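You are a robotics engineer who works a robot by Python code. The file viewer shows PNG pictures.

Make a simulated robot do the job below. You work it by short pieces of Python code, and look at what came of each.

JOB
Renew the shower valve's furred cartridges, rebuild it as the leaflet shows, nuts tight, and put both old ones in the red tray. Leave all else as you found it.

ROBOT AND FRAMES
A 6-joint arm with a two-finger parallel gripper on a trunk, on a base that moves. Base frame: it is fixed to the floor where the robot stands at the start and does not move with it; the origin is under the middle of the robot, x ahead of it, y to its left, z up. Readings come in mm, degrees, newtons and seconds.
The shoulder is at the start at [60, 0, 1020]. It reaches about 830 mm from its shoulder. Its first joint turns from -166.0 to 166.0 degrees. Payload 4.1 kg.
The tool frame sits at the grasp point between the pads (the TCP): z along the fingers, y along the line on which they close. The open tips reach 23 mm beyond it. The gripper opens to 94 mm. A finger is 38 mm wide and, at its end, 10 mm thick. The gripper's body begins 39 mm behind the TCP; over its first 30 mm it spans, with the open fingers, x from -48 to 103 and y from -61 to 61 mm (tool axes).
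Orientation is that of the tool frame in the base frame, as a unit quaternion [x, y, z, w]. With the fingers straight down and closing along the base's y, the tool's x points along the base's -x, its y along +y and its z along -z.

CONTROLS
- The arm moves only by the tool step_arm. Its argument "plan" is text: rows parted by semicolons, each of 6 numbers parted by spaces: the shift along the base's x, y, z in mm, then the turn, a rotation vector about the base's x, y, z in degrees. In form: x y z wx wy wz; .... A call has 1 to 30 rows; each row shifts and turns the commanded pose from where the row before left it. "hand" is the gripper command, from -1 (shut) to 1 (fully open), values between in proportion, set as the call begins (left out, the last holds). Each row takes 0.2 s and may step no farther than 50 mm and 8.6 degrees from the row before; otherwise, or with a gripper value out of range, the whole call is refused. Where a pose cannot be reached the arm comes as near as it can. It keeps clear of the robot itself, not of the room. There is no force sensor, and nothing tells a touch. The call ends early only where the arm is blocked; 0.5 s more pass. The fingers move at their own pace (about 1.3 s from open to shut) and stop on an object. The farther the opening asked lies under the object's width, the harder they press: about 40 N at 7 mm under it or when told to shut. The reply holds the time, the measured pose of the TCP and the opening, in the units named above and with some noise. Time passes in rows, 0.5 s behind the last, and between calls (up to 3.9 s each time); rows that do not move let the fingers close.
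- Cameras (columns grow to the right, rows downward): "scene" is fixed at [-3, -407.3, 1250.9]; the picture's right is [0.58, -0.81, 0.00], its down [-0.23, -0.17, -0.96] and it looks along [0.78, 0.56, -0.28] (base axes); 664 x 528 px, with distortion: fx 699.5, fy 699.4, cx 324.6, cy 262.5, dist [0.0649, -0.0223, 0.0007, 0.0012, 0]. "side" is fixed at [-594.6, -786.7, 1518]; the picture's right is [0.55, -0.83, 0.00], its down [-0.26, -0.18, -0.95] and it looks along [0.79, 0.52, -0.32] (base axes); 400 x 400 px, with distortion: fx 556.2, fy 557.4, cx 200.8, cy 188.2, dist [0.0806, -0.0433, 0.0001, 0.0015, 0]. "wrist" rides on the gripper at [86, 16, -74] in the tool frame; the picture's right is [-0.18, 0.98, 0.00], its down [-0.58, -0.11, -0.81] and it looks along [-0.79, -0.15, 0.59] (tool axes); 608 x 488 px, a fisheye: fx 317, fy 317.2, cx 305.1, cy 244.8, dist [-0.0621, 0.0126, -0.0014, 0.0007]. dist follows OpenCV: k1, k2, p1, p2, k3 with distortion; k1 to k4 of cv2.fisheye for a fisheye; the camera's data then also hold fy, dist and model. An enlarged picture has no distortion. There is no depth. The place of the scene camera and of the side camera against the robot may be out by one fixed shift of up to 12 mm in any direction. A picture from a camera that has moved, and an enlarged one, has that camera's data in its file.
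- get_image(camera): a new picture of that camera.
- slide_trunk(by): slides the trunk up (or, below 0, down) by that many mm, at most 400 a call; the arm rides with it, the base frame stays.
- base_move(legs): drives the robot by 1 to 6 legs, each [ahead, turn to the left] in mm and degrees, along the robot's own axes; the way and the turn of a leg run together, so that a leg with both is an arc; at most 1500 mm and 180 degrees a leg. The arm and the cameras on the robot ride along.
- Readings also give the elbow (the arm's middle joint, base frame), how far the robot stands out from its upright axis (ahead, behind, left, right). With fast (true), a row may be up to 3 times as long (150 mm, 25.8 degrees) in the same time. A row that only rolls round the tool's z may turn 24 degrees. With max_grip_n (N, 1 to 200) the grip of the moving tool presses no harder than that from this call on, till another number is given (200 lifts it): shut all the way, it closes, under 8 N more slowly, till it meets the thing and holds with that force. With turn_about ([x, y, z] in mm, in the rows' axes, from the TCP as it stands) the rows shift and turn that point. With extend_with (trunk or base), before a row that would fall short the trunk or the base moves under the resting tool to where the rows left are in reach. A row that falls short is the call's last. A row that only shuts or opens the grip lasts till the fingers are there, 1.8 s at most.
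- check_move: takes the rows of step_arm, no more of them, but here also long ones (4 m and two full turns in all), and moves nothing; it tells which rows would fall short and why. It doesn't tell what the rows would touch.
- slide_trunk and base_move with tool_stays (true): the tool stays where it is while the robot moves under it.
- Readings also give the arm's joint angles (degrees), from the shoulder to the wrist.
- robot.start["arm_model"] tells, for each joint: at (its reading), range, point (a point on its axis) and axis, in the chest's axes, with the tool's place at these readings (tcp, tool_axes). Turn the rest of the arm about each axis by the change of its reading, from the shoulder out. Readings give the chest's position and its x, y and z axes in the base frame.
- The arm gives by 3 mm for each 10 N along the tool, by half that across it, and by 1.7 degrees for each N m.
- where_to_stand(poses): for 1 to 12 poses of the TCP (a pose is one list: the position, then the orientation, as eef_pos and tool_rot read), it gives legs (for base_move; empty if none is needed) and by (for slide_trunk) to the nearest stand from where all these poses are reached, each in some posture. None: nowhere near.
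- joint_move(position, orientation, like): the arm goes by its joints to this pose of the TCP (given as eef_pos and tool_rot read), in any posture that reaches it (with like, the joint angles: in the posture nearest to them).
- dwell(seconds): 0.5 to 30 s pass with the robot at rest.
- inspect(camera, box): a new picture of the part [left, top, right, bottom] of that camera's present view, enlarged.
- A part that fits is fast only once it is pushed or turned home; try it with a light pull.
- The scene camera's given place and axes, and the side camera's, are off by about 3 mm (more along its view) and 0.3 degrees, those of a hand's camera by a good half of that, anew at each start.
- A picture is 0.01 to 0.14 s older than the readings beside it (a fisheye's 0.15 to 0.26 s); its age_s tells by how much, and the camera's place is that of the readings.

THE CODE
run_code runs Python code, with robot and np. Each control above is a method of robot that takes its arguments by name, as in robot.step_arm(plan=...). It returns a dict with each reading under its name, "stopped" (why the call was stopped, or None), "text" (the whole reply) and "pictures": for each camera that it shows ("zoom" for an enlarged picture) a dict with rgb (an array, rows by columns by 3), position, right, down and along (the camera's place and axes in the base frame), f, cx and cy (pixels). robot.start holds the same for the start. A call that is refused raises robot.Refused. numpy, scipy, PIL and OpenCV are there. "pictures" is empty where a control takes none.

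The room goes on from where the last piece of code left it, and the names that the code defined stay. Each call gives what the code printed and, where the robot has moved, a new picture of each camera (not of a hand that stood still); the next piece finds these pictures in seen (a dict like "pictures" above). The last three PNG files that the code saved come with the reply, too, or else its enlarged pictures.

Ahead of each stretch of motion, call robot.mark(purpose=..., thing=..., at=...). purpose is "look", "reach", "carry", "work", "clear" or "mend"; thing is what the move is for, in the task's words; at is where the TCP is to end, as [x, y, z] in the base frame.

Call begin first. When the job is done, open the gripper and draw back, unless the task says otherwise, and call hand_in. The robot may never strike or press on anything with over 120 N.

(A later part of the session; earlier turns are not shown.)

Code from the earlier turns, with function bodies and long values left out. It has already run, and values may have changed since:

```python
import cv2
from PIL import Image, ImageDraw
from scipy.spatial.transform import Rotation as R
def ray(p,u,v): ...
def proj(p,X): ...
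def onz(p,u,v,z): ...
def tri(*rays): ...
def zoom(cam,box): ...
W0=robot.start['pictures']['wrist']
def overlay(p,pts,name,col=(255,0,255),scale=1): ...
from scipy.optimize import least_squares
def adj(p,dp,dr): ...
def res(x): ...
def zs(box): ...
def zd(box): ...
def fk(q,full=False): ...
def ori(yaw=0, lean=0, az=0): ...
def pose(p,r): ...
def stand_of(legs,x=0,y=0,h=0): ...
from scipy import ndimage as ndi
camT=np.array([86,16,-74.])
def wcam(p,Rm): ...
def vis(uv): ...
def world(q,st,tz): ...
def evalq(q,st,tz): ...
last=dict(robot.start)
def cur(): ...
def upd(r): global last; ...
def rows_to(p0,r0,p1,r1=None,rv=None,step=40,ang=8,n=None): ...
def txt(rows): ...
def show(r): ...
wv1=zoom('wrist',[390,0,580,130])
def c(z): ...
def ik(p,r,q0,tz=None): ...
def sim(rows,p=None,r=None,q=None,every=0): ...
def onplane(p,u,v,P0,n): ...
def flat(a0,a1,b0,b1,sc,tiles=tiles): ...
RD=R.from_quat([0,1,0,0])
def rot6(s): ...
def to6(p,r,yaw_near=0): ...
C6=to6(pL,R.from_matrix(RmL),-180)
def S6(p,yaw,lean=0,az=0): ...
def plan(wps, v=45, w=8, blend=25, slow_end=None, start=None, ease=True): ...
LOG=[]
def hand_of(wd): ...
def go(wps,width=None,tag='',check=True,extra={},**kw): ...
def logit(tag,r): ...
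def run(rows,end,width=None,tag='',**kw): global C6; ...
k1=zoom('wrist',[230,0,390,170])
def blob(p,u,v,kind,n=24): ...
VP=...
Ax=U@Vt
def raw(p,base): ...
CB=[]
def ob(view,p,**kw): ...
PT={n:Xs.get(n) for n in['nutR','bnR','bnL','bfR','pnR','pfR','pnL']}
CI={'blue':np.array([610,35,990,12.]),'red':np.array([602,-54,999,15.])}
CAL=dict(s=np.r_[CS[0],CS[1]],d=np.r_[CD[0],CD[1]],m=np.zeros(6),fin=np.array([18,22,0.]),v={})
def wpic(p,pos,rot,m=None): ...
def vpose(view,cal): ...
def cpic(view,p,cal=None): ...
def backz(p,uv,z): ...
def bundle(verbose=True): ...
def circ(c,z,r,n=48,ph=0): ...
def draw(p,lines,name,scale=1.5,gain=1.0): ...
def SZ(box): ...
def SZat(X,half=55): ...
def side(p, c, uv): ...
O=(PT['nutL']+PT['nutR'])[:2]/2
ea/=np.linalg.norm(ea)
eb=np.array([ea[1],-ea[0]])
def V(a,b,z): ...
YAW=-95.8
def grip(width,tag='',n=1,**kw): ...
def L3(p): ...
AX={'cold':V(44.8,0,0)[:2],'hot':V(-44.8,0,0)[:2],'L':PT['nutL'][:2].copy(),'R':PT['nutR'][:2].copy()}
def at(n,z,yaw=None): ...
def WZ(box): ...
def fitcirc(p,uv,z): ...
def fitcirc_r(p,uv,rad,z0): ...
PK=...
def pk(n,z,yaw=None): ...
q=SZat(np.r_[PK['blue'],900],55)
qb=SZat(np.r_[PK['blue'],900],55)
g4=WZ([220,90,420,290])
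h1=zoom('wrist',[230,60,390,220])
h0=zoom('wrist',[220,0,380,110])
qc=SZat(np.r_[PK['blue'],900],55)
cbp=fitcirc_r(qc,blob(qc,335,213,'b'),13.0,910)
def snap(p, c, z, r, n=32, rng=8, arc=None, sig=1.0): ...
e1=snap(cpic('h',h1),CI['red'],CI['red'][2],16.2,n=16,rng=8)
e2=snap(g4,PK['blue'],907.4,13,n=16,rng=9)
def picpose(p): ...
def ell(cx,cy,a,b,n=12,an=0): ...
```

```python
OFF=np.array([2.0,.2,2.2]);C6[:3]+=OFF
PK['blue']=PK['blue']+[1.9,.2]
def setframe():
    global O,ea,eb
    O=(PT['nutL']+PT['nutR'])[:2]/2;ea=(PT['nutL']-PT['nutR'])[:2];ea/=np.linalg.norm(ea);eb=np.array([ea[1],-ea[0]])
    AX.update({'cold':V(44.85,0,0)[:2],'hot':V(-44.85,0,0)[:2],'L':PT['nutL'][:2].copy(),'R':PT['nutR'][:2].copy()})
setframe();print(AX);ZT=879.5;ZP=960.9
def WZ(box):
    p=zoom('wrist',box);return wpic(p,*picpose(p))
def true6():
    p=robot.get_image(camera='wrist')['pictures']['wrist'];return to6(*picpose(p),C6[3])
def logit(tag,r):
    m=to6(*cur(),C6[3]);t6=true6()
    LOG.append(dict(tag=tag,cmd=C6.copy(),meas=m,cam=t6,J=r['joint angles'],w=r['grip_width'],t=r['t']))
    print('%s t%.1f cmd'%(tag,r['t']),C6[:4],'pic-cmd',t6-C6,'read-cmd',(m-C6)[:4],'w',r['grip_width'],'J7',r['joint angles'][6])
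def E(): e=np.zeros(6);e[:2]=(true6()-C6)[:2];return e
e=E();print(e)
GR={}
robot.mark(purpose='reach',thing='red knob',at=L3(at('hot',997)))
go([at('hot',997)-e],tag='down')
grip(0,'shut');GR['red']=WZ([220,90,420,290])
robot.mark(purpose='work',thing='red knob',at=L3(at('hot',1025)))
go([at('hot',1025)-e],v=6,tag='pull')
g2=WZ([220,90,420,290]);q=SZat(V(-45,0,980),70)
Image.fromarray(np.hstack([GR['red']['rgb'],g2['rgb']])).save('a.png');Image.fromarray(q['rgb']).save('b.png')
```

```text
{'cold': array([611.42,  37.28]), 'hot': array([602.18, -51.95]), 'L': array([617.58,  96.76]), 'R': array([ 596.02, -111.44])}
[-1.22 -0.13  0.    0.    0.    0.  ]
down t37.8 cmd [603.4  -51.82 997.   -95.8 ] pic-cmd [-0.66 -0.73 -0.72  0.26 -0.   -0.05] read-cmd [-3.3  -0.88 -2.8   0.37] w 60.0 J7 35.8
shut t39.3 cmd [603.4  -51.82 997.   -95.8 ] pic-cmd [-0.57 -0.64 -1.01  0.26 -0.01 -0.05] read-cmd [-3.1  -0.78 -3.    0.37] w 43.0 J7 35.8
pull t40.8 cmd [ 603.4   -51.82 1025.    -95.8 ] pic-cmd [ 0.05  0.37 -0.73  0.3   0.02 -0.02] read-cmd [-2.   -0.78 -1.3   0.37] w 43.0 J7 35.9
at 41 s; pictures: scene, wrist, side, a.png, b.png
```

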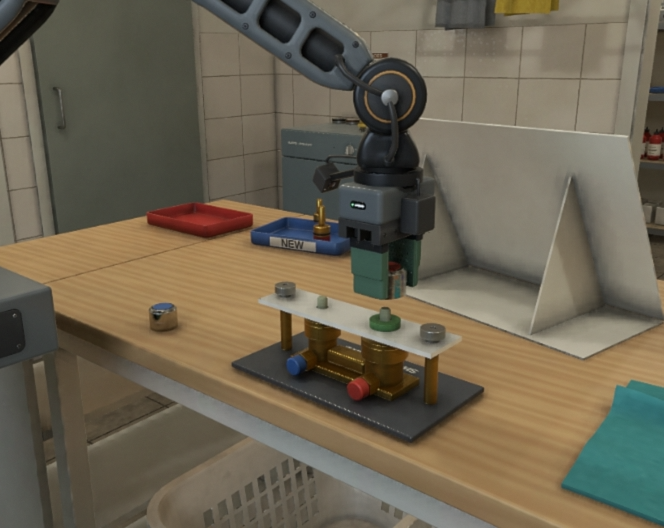

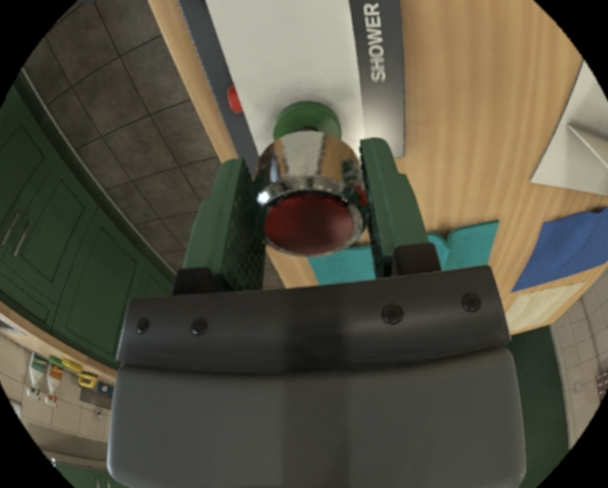

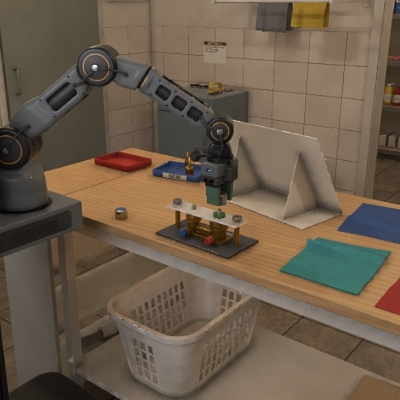

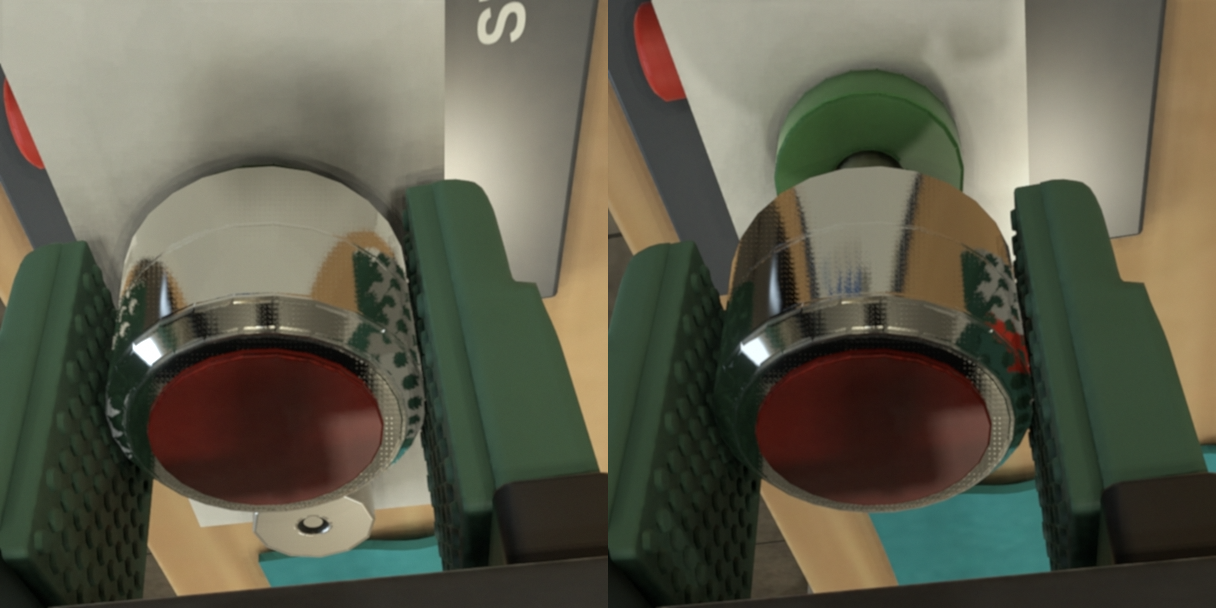

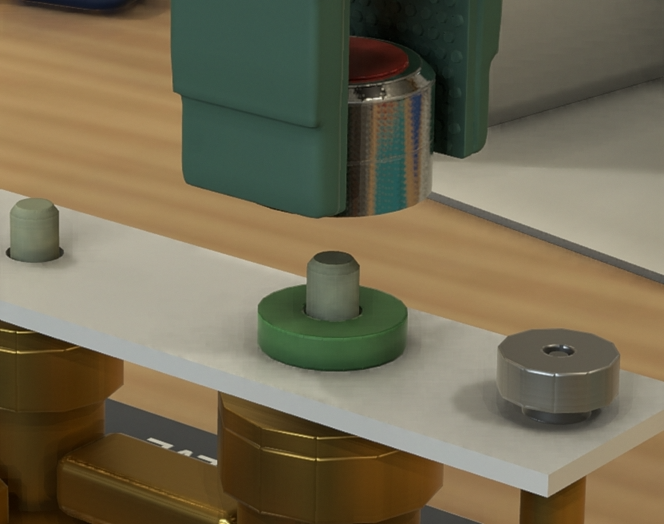

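```python
PK.update({'red':V(300,40,0)[:2],'ring':V(245,80,0)[:2],'tL':V(245,-55,0)[:2],'tR':V(245,10,0)[:2],'capC':V(185,-50,0)[:2],'capH':V(185,35,0)[:2]})
qr=q
robot.mark(purpose='carry',thing='red knob',at=L3(pk('red',906)))
go([at('hot',1045),pk('red',1000),pk('red',906)],tag='park',blend=[20,60],slow_end=5)
a1=SZat(np.r_[PK['red'],900],40)
robot.mark(purpose='clear',thing='red knob',at=L3(pk('red',960)))
grip(58,'open');a2=SZat(np.r_[PK['red'],900],40);GR['redP']=WZ([220,90,420,290])
robot.mark(purpose='reach',thing='green ring',at=L3(at('hot',985)))
go([pk('red',1010),at('hot',1050),at('hot',1015)],tag='pre ring',blend=[60,20])
Image.fromarray(np.hstack([a1['rgb'],a2['rgb']])).save('a.png')
g=WZ([230,60,390,220]);hr=g
draw(g,[circ(AX['hot'],969,17),circ(AX['hot'],961,17),circ(AX['hot'],981,4.5),circ(AX['hot'],969,6),circ(AX['R'],974.9,12.8),np.r_[AX['R'],974.9][None]],'b.png')
draw(qr,[circ(AX['hot'],969,17),circ(AX['hot'],961,17),circ(AX['hot'],981,4.5),circ(AX['hot'],969,6),circ(AX['cold'],973,4.5)],'c.png')
```

```text
park t44.4 cmd [677.49 286.95 906.   -95.8 ] pic-cmd [ 1.32  1.16  3.14  0.33 -0.09  0.04] read-cmd [-0.79 -0.05  1.8   0.37] w 43.0 J7 75.7
open t45.2 cmd [677.49 286.95 906.   -95.8 ] pic-cmd [ 0.75  0.22 -1.83  0.29 -0.05 -0.02] read-cmd [-0.89  1.75 -3.3   0.37] w 57.9 J7 75.7
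pre ring t48.4 cmd [ 602.18  -51.95 1015.    -95.8 ] pic-cmd [-0.84  2.38  0.06  0.25 -0.01  0.09] read-cmd [-1.68  0.25 -2.    0.37] w 57.9 J7 35.7
at 48 s; pictures: scene, wrist, side, a.png, b.png, c.png
```

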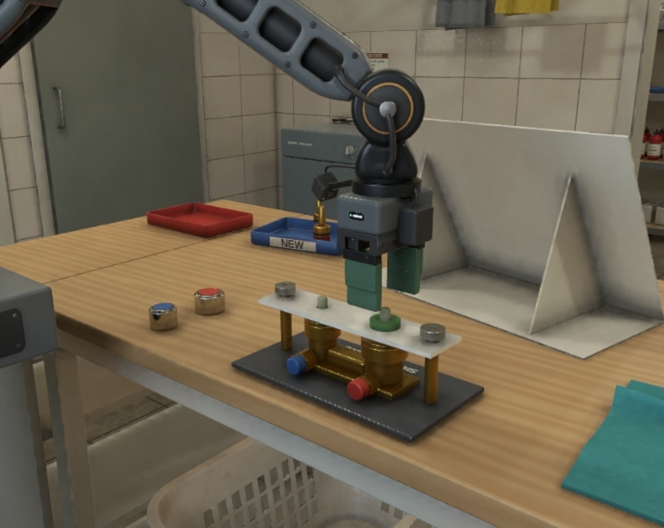

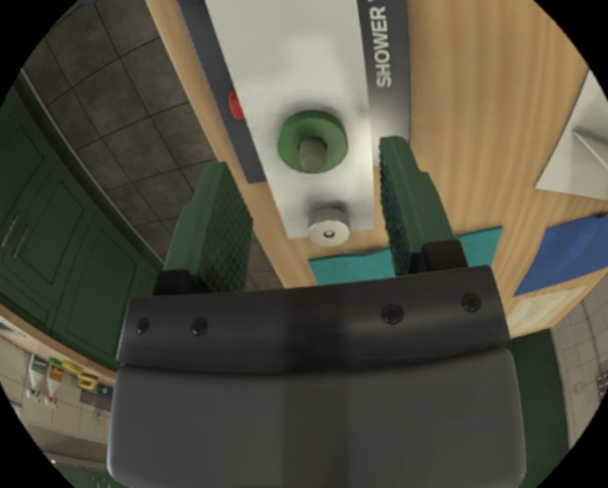

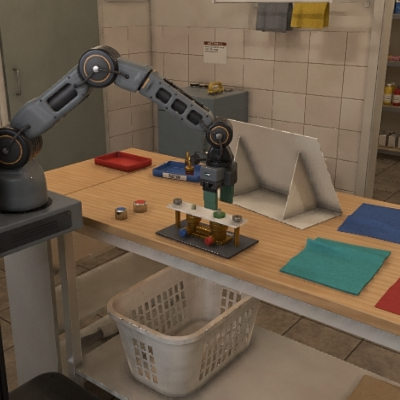

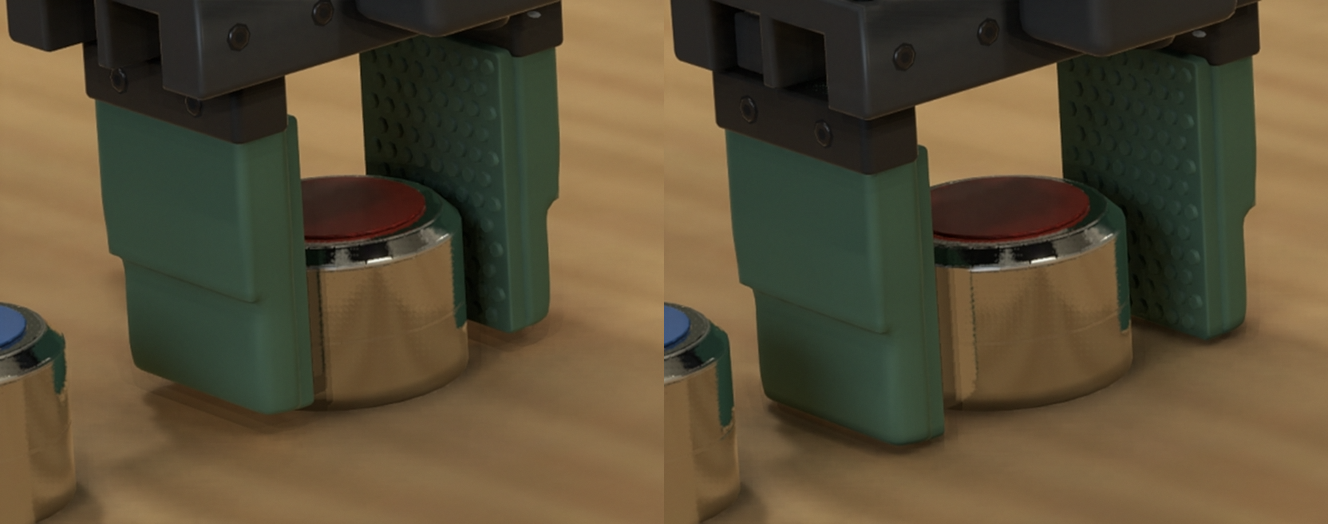

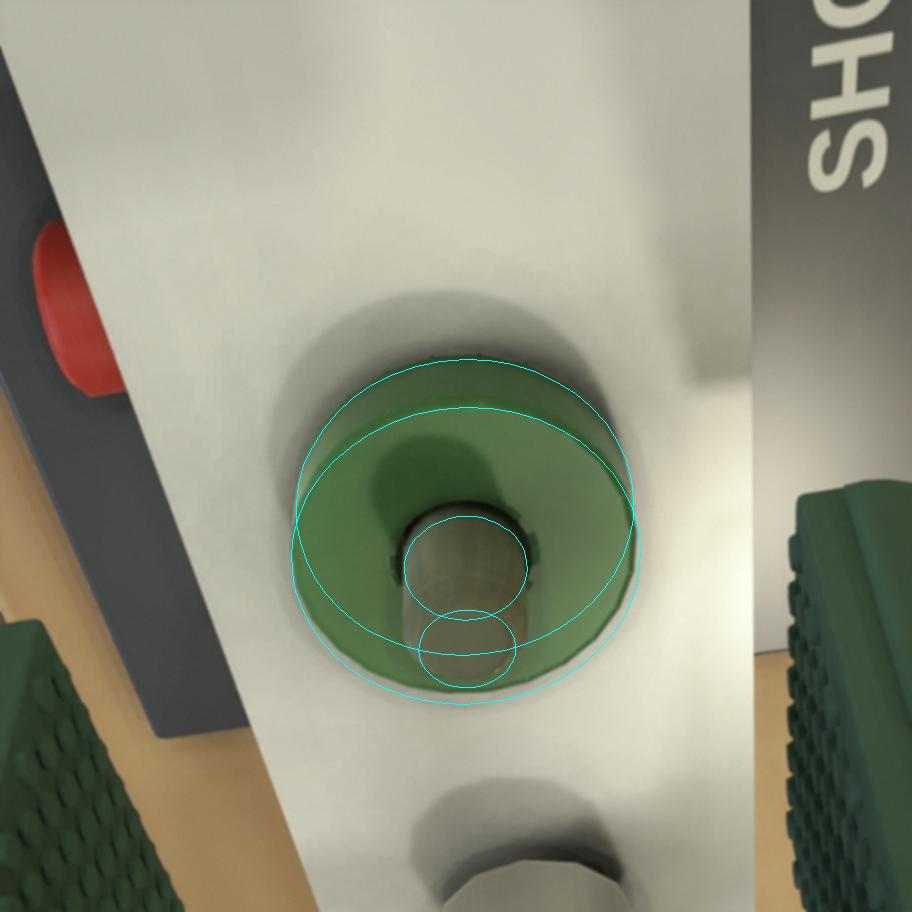

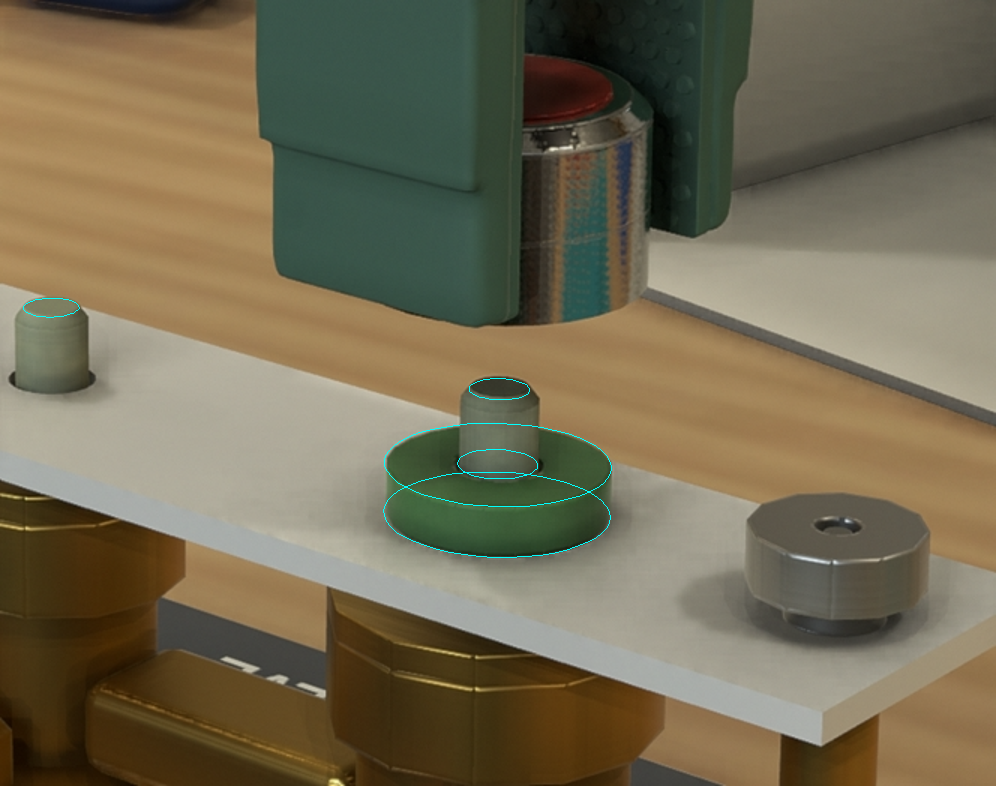

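```python
ZT=880.8;C6[3]+=0.28
def WZ(box):
    p=zoom('wrist',box);return wpic(p,C6[:3],picpose(p)[1])
def WZat(X,half=70):
    u,v=proj(wpic(W0,C6[:3],rot6(C6)),X)[0];u=int(np.clip(u,half,608-half));v=int(np.clip(v,half,488-half))
    return WZ([u-half,v-half,u+half,v+half])
def rfit(p,c,z,r,it=2,rng=12,**kw):
    c=np.array(c[:2],float)
    for k in range(it):
        uv=snap(p,c,z,r,rng=rng if k==0 else 5,**kw);X=backz(p,uv,z)[:,:2]
        s=least_squares(lambda x:np.linalg.norm(X-x,axis=1)-r,c,loss='cauchy',f_scale=.15);c=s.x
    return c,np.median(np.abs(s.fun))
g=WZat(np.r_[AX['hot'],970]);c,res=rfit(g,AX['hot'],969,16.8,n=48,rng=16);print(c-AX['hot'],res)
draw(g,[circ(c,969,16.8),circ(c,961,16.8),circ(c,981,4.5)],'a.png')
```

```text
[ 0.95 -1.04] 0.06993244944693977
at 48 s; pictures: a.png
```

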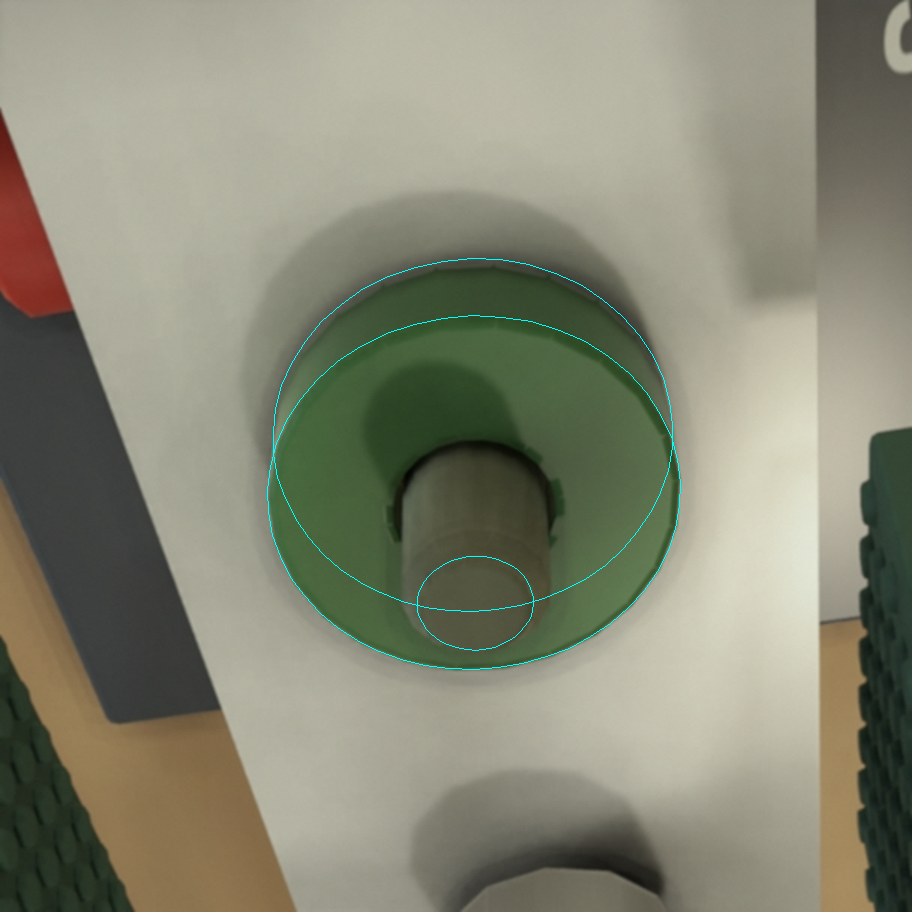

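```python
def P6(c,z,yaw=None): return S6(np.r_[c[:2],z],YAW if yaw is None else yaw)
cR=c.copy()
robot.mark(purpose='reach',thing='green ring',at=L3(P6(c,985.2)))
go([P6(c,985.2)],width=46,tag='down')
grip(0,'shut');GR['ring']=WZ([220,90,420,290]);qa=SZat(V(-45,0,975),45)
robot.mark(purpose='work',thing='green ring',at=L3(P6(c,1018)))
go([P6(c,1018)],v=8,tag='pull')
g2=WZ([220,90,420,290]);q=SZat(V(-45,0,985),55)
Image.fromarray(np.hstack([GR['ring']['rgb'],g2['rgb']])).save('a.png');Image.fromarray(np.hstack([qa['rgb'],q['rgb']])).save('b.png')
```

```text
down t49.5 cmd [603.13 -52.98 985.2  -95.8 ] pic-cmd [-0.22  1.69 -1.61 -0.24  0.19 -0.05] read-cmd [-1.83 -0.02 -2.   -0.2 ] w 46.1 J7 36.3
shut t50.4 cmd [603.13 -52.98 985.2  -95.8 ] pic-cmd [-0.11  1.49 -1.1  -0.23  0.19 -0.06] read-cmd [-1.83 -0.12 -1.5  -0.2 ] w 32.8 J7 36.3
pull t51.8 cmd [ 603.13  -52.98 1018.    -95.8 ] pic-cmd [ 0.38  0.69 -0.32 -0.2   0.05 -0.1 ] read-cmd [-2.73  0.28 -1.1  -0.2 ] w 32.8 J7 36.3
at 52 s; pictures: scene, wrist, side, a.png, b.png
```

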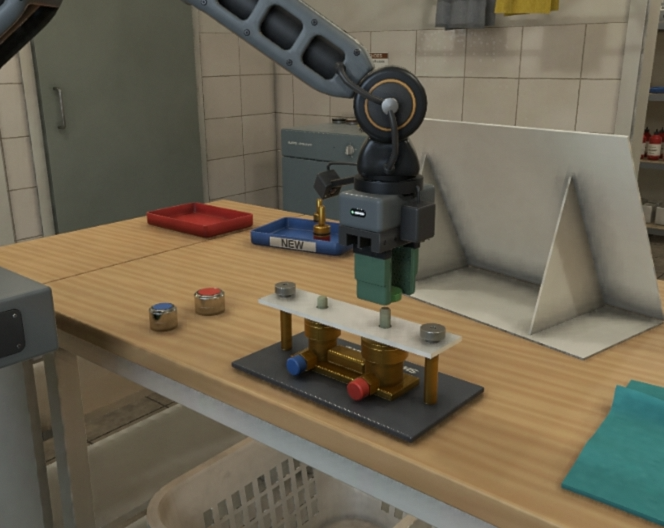

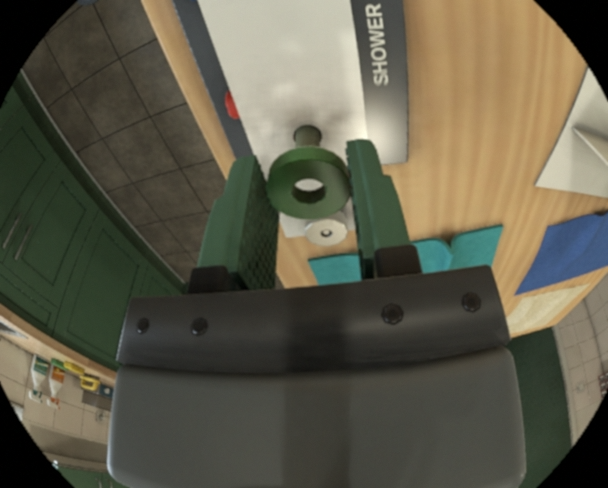

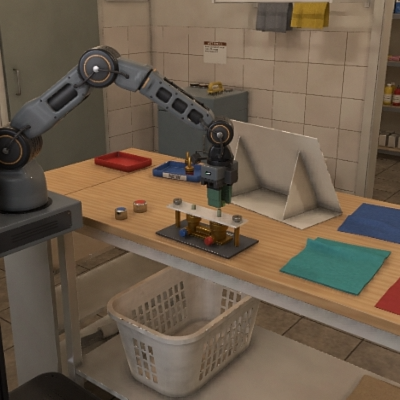

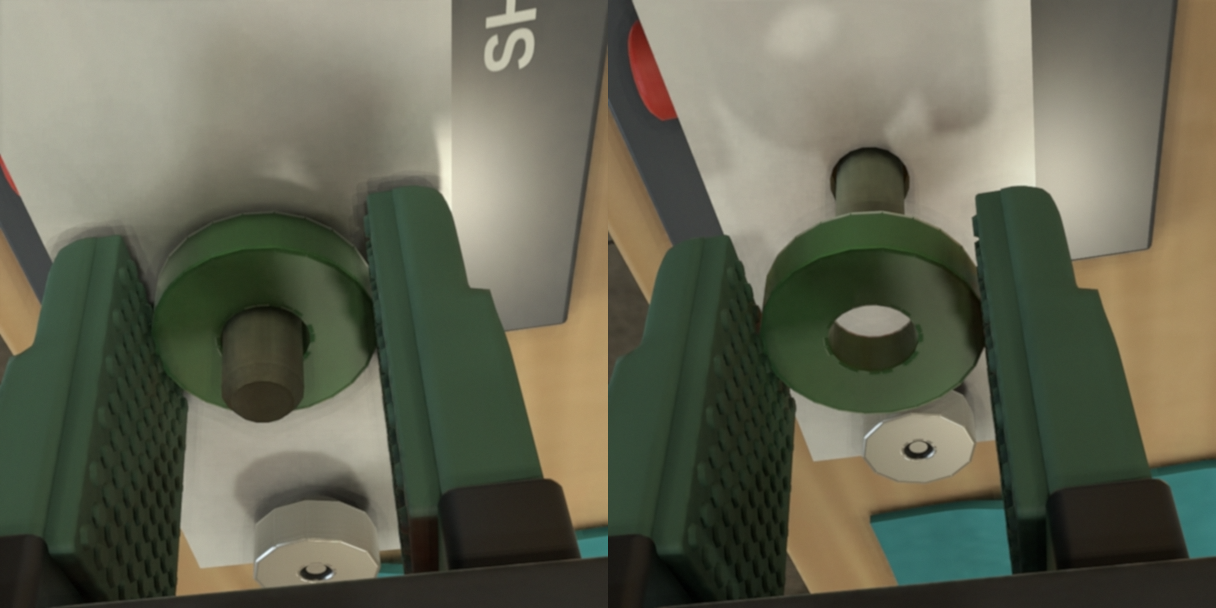

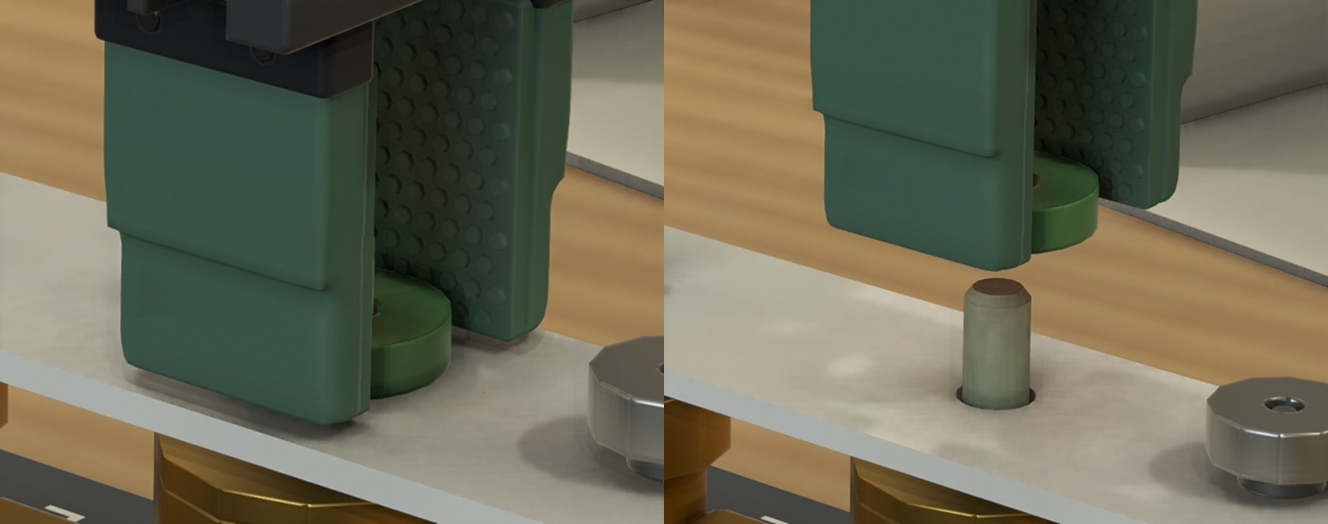

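```python
def phase12(p,pts,c,z):
    X=backz(p,pts,z)[:,:2];A=np.c_[2*X,np.ones(len(X))];s=np.linalg.lstsq(A,(X**2).sum(1),rcond=None)[0]
    c=s[:2] if c is None else np.array(c[:2]);an=np.arctan2(*(X-c).T[::-1]);m=np.exp(12j*an).mean()
    return (np.degrees(np.angle(m))/12+15)%30,abs(m),np.linalg.norm(X-c,axis=1).mean()   # azimuth of a flat's normal
kk=cpic('k',k1)
print('L',phase12(kk,[(147,60),(150,122),(174,171),(212,198),(249,201),(286,180),(308,135),(316,75)],AX['L'],974.5))
def pfit(p,c,z,r,arc=None,rng=8):
    uv=snap(p,c,z,r,n=120,rng=rng,arc=arc);X=backz(p,uv,z)[:,:2];best=None
    def f(x):
        d=X-x[:2];an=np.arctan2(d[:,1],d[:,0])-np.radians(x[2]);an=(an+np.pi/12)%(np.pi/6)-np.pi/12
        return np.linalg.norm(d,axis=1)*np.cos(an)-x[3]
    for ph in range(0,30,5):
        s=least_squares(f,[c[0],c[1],ph,r*.98],loss='cauchy',f_scale=.05)
        if best is None or s.cost<best.cost:best=s
    x=best.x.copy();x[2]%=30;return x,np.median(np.abs(best.fun))
gR=WZat(np.r_[AX['R'],975],50);c0=backz(g2,[(919-608,447)],974.5)[0]
xr,rs=pfit(gR,c0,974.5,12.8);print('R',xr,rs,xr[:2]-AX['R'])
draw(gR,[circ(xr,974.5,xr[3]/np.cos(np.pi/12),12,xr[2]+15)],'a.png')
print('L',pfit(kk,AX['L'],974.5,12.8,arc=(150,400)))
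robot.mark(purpose='carry',thing='green ring',at=L3(pk('ring',904.6)))
go([P6(cR,1030),pk('ring',1000),pk('ring',904.6)],tag='park',blend=[12,60],slow_end=5)
a1=SZat(np.r_[PK['ring'],900],40)
robot.mark(purpose='clear',thing='green ring',at=L3(pk('ring',960)))
grip(44,'open');a2=SZat(np.r_[PK['ring'],900],40);GR['ringP']=WZ([220,90,420,290])
Image.fromarray(np.hstack([a1['rgb'],a2['rgb']])).save('b.png')
```

```text
L (np.float64(8.769881444597054), np.float64(0.9260591257371872), np.float64(12.906248095872002))
R [ 595.51 -115.31    8.76   12.35] 0.08071640412124825 [-0.51 -3.87]
L (array([617.56,  96.69,   9.22,  12.34]), np.float64(0.06458036280043533))
park t54.9 cmd [711.61 228.12 904.6  -95.8 ] pic-cmd [ 0.83  0.35  1.52 -0.19  0.03 -0.1 ] read-cmd [-1.11  1.08  0.   -0.2 ] w 32.8 J7 70.1
open t55.7 cmd [711.61 228.12 904.6  -95.8 ] pic-cmd [-0.17  0.87 -1.7  -0.23  0.03  0.08] read-cmd [-0.91  1.08 -2.4  -0.2 ] w 43.5 J7 70.2
at 56 s; pictures: scene, wrist, side, a.png, b.png
```

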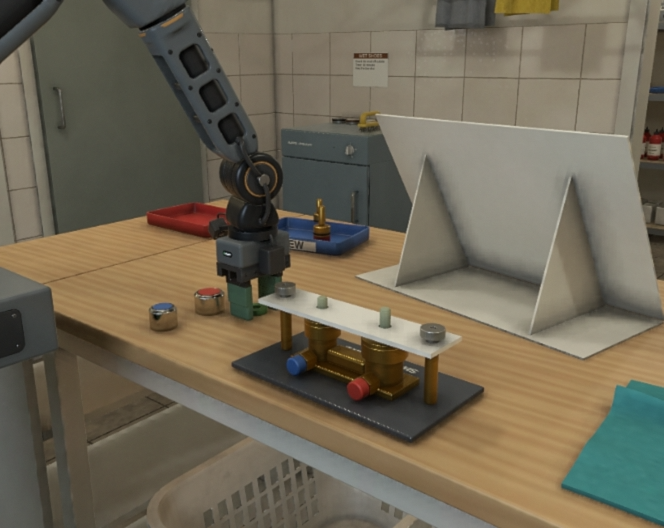

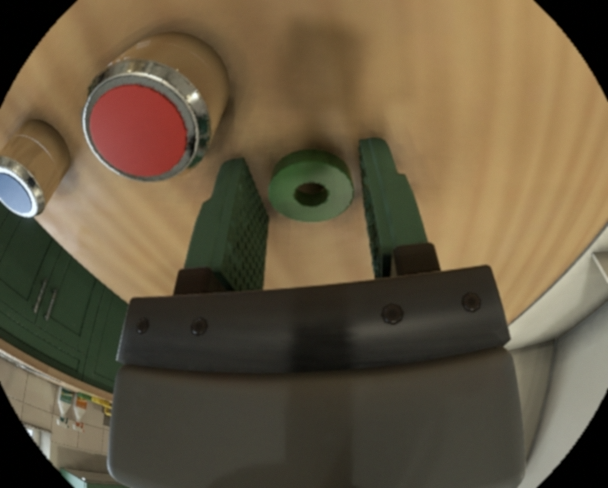

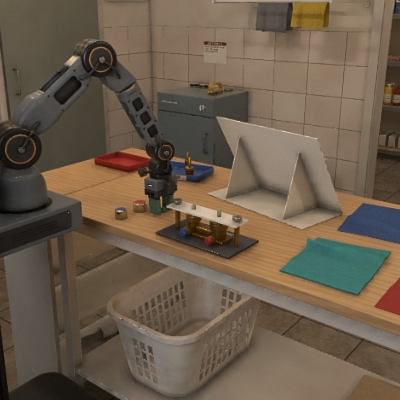

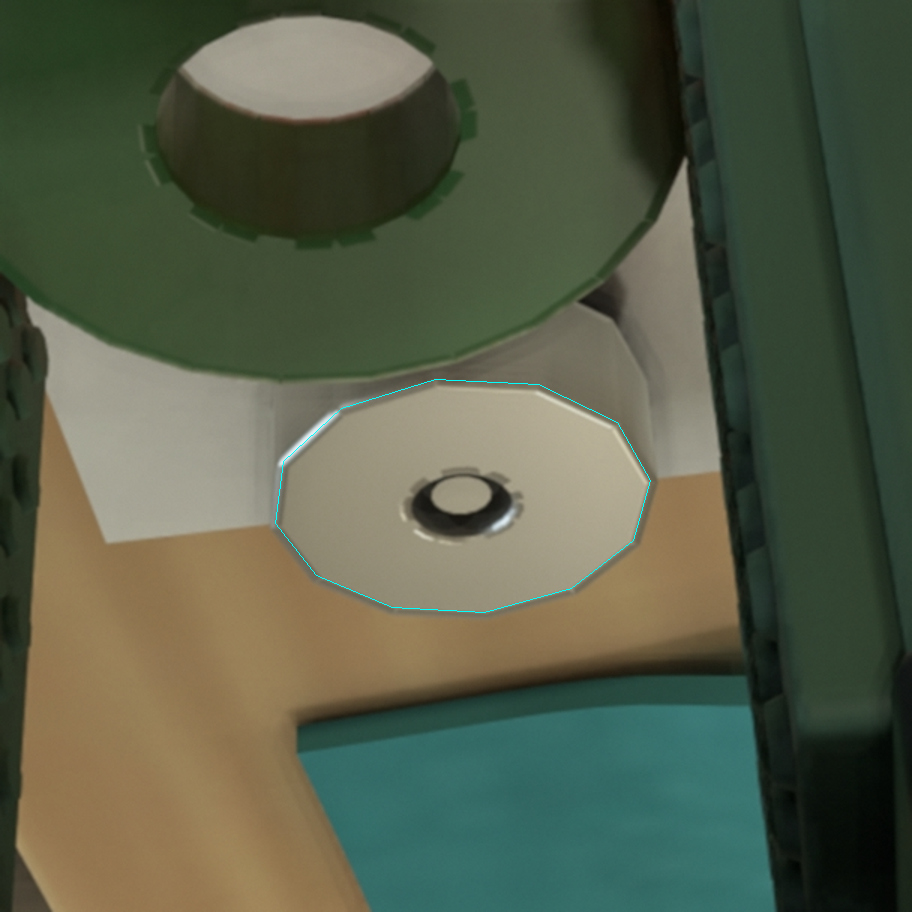

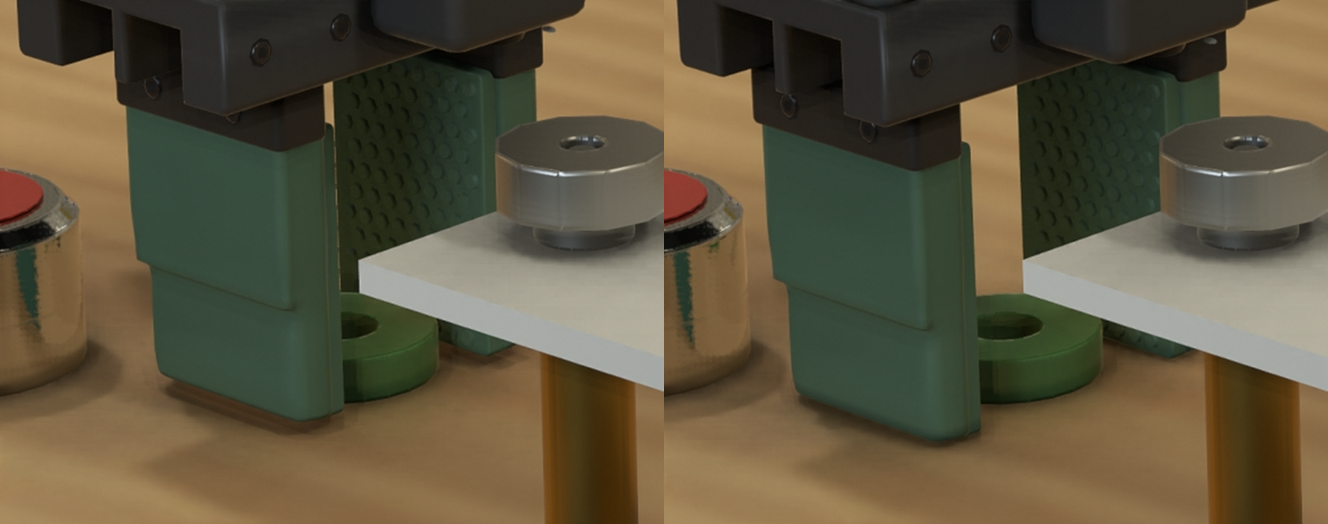

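```python
ZT=881.8
robot.mark(purpose='reach',thing='left thumb nut',at=L3(at('L',986.5)))
go([pk('ring',1030,-125),at('L',1040,-195),at('L',1012,-201)],width=40,tag='pre L',blend=[60,20])
g=WZat(np.r_[AX['L'],975],55);xl,rs=pfit(g,AX['L'],974.5,12.8,rng=22);xl,rs=pfit(g,xl,974.5,12.7,rng=8);print(xl,rs,xl[:2]-AX['L'])
draw(g,[circ(xl,974.5,xl[3]/np.cos(np.pi/12),12,xl[2]+15)],'a.png');gL1=g
def fingers(s,wd):
    r=rot6(s);out=[]
    for sy in(-1,1):
        out.append(s[:3]+r.apply([[sx*18.5,sy*(wd/2+.58),z] for sx,z in[(-1,-10),(-1,22.7),(1,22.7),(1,-10)]]))
    return out
q=SZat(np.r_[AX['L'],990],50);qL1=q;draw(q,fingers(C6,last['grip_width'])+[circ(AX['L'],974.9,12.7)],'b.png')
```

```text
pre L t59.3 cmd [ 617.58   96.76 1012.   -201.  ] pic-cmd [ 0.61  0.41 -0.25  0.05  0.29  0.01] read-cmd [-1.78  0.14 -2.8   0.13] w 39.8 J7 152.7
[617.88  97.94   9.09  12.35] 0.05413372271819483 [0.3  1.18]
at 59 s; pictures: scene, wrist, side, a.png, b.png
```

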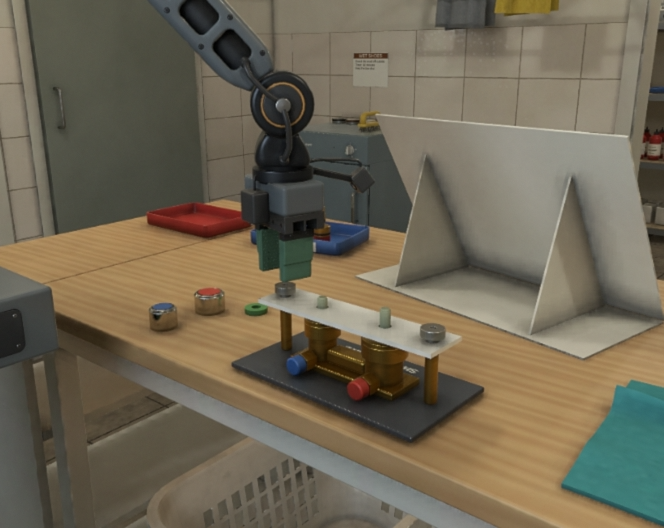

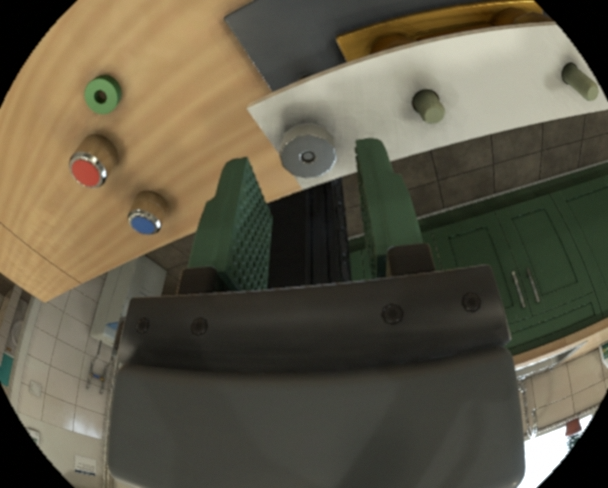

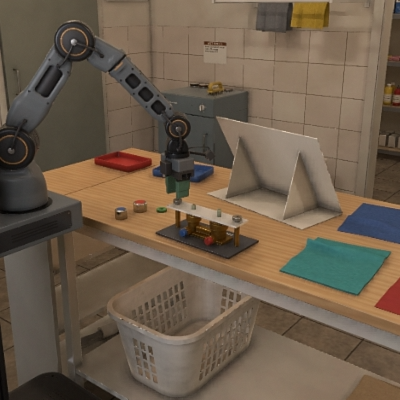

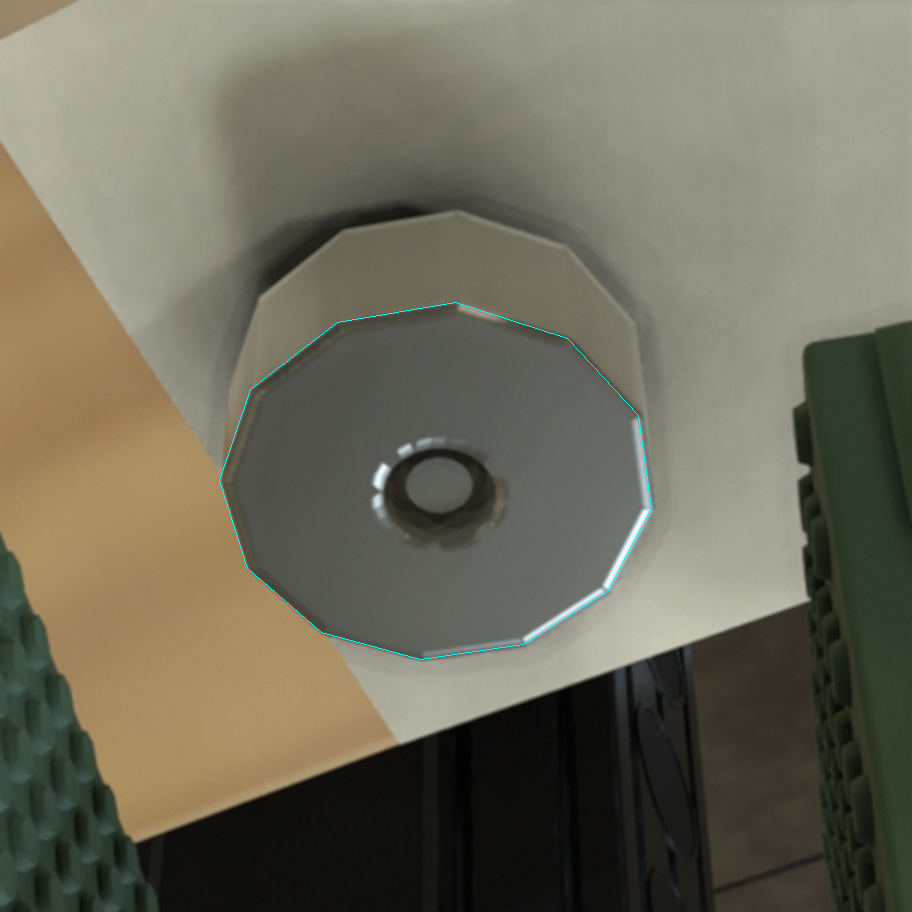

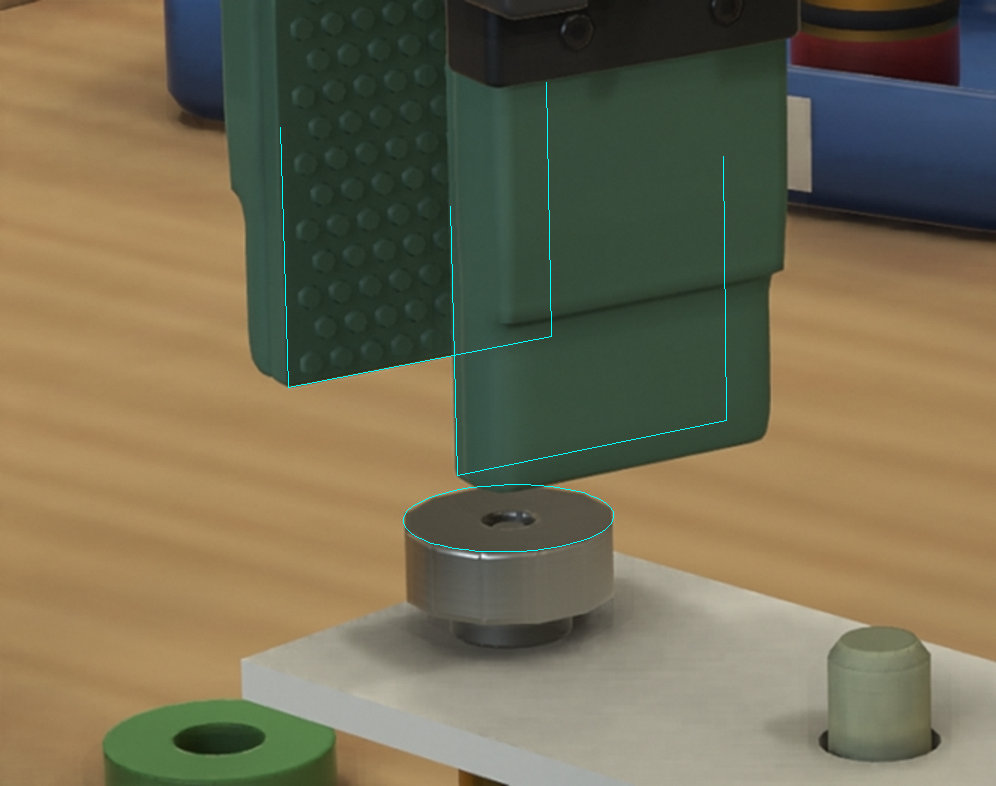

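```python
def H(p): return wpic(p,np.zeros(3),RD)   # hand frame: x = -tool x, y = tool y, z up, origin TCP
for n,p,z in [('ring on stem',GR['ring'],-15.3),('ring lifted',g2,-15.3)]:
    c,res=rfit(H(p),(0,0),z,16.8,n=48,rng=16,it=3,arc=(-110,110));print(n,c,res)
draw(H(g2),[circ(c,-15.3,16.8),circ(c,-23.3,16.8),circ(c,-15.3,6.5)]+fingers(S6([0,0,0],0),32.8),'a.png',gain=1.5)
draw(H(GR['red']),[circ((0,0),3,15.9),circ((0,0),-27,21.75)]+fingers(S6([0,0,0],0),43),'b.png',gain=1.5)
```

```text
ring on stem [ 0.33 -0.74] 0.10702909082695378
ring lifted [ 0.25 -0.74] 0.08127876661711575
at 59 s; pictures: a.png, b.png
```

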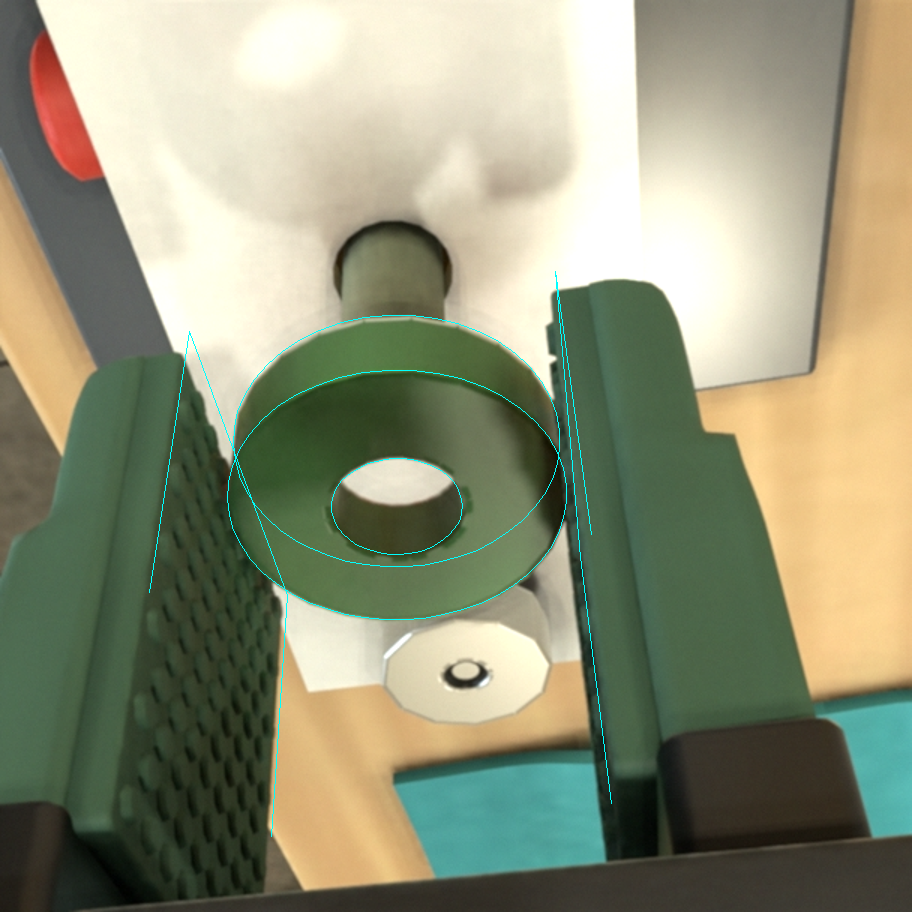

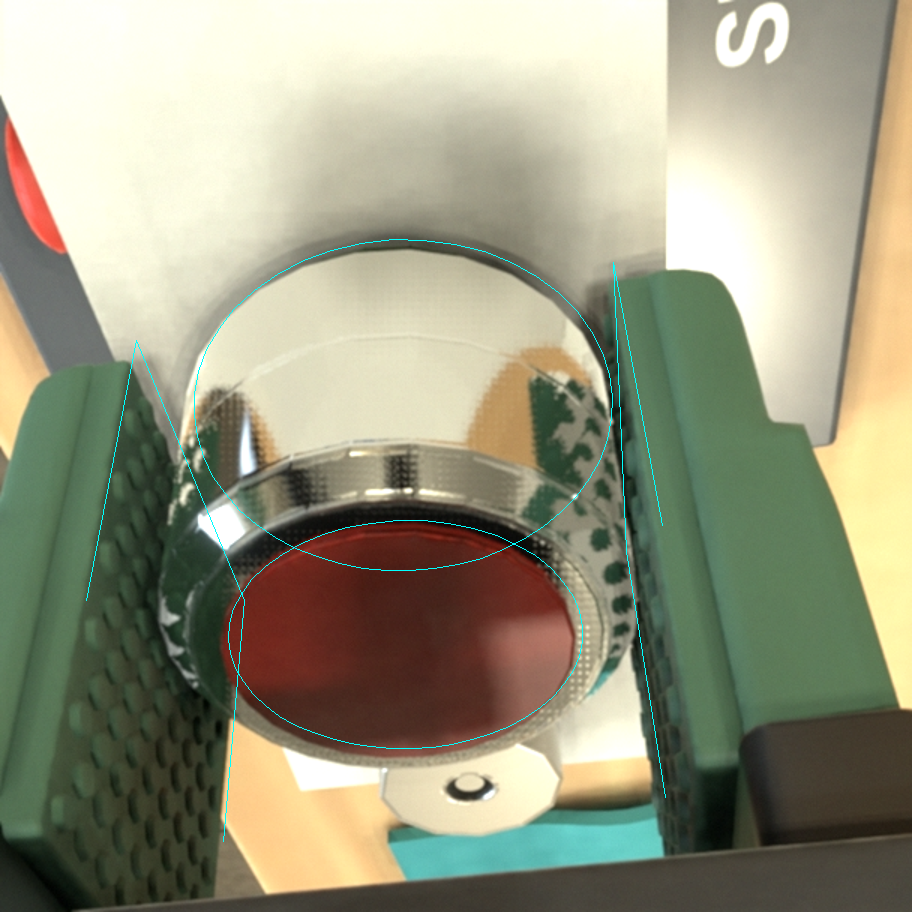

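```python
CAL['m']=CAL['m']+[0,.75,0,0,0,0]
def roll(deg,dz=0,width=None,tag='roll',rate=23,lead=0,**kw):
    n=int(np.ceil(abs(deg)/rate))+1;wt=np.ones(n);wt[0]=.4;wt[-1]=.6;wt/=wt.sum()
    rows=[np.zeros(6)]*lead+[np.array([0,0,dz*k,0,0,deg*k]) for k in wt]
    return run(rows,C6+[0,0,dz,deg,0,0],width,tag,**kw)
cL=AX['L']+[0,.4]
robot.mark(purpose='reach',thing='left thumb nut',at=L3(P6(cL,986.3)))
go([P6(cL,986.3,-201)],tag='down')
n0=WZ([240,110,380,250]);
grip(0,'shut');n1=WZ([240,110,380,250]);qa=SZat(np.r_[AX['L'],972],40)
robot.mark(purpose='work',thing='left thumb nut',at=L3(P6(cL,988)))
try: roll(317,1.5)
except robot.Refused as ex: print(ex)
n2=WZ([240,110,380,250]);qb=SZat(np.r_[AX['L'],972],40)
Image.fromarray(np.hstack([n1['rgb'],n2['rgb']])).save('a.png');Image.fromarray(np.hstack([qa['rgb'],qb['rgb']])).save('b.png')
```

```text
down t60.3 cmd [ 617.58   97.16  986.3  -201.  ] pic-cmd [-1.72 -0.53 -0.7   0.15  0.29 -0.03] read-cmd [-2.48  0.04 -2.1   0.27] w 39.8 J7 152.5
shut t61.2 cmd [ 617.58   97.16  986.3  -201.  ] pic-cmd [-0.72 -1.12 -0.67 -0.43  0.25 -0.14] read-cmd [-2.48  0.24 -2.1  -0.2 ] w 23.7 J7 153.0
roll t64.6 cmd [617.58  97.16 987.8  116.  ] pic-cmd [ 2.2  -0.2  -0.38 -0.02  0.03  0.17] read-cmd [-2.18 -0.76 -2.4  -0.01] w 23.4 J7 -163.5
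at 65 s; pictures: scene, wrist, side, a.png, b.png
```

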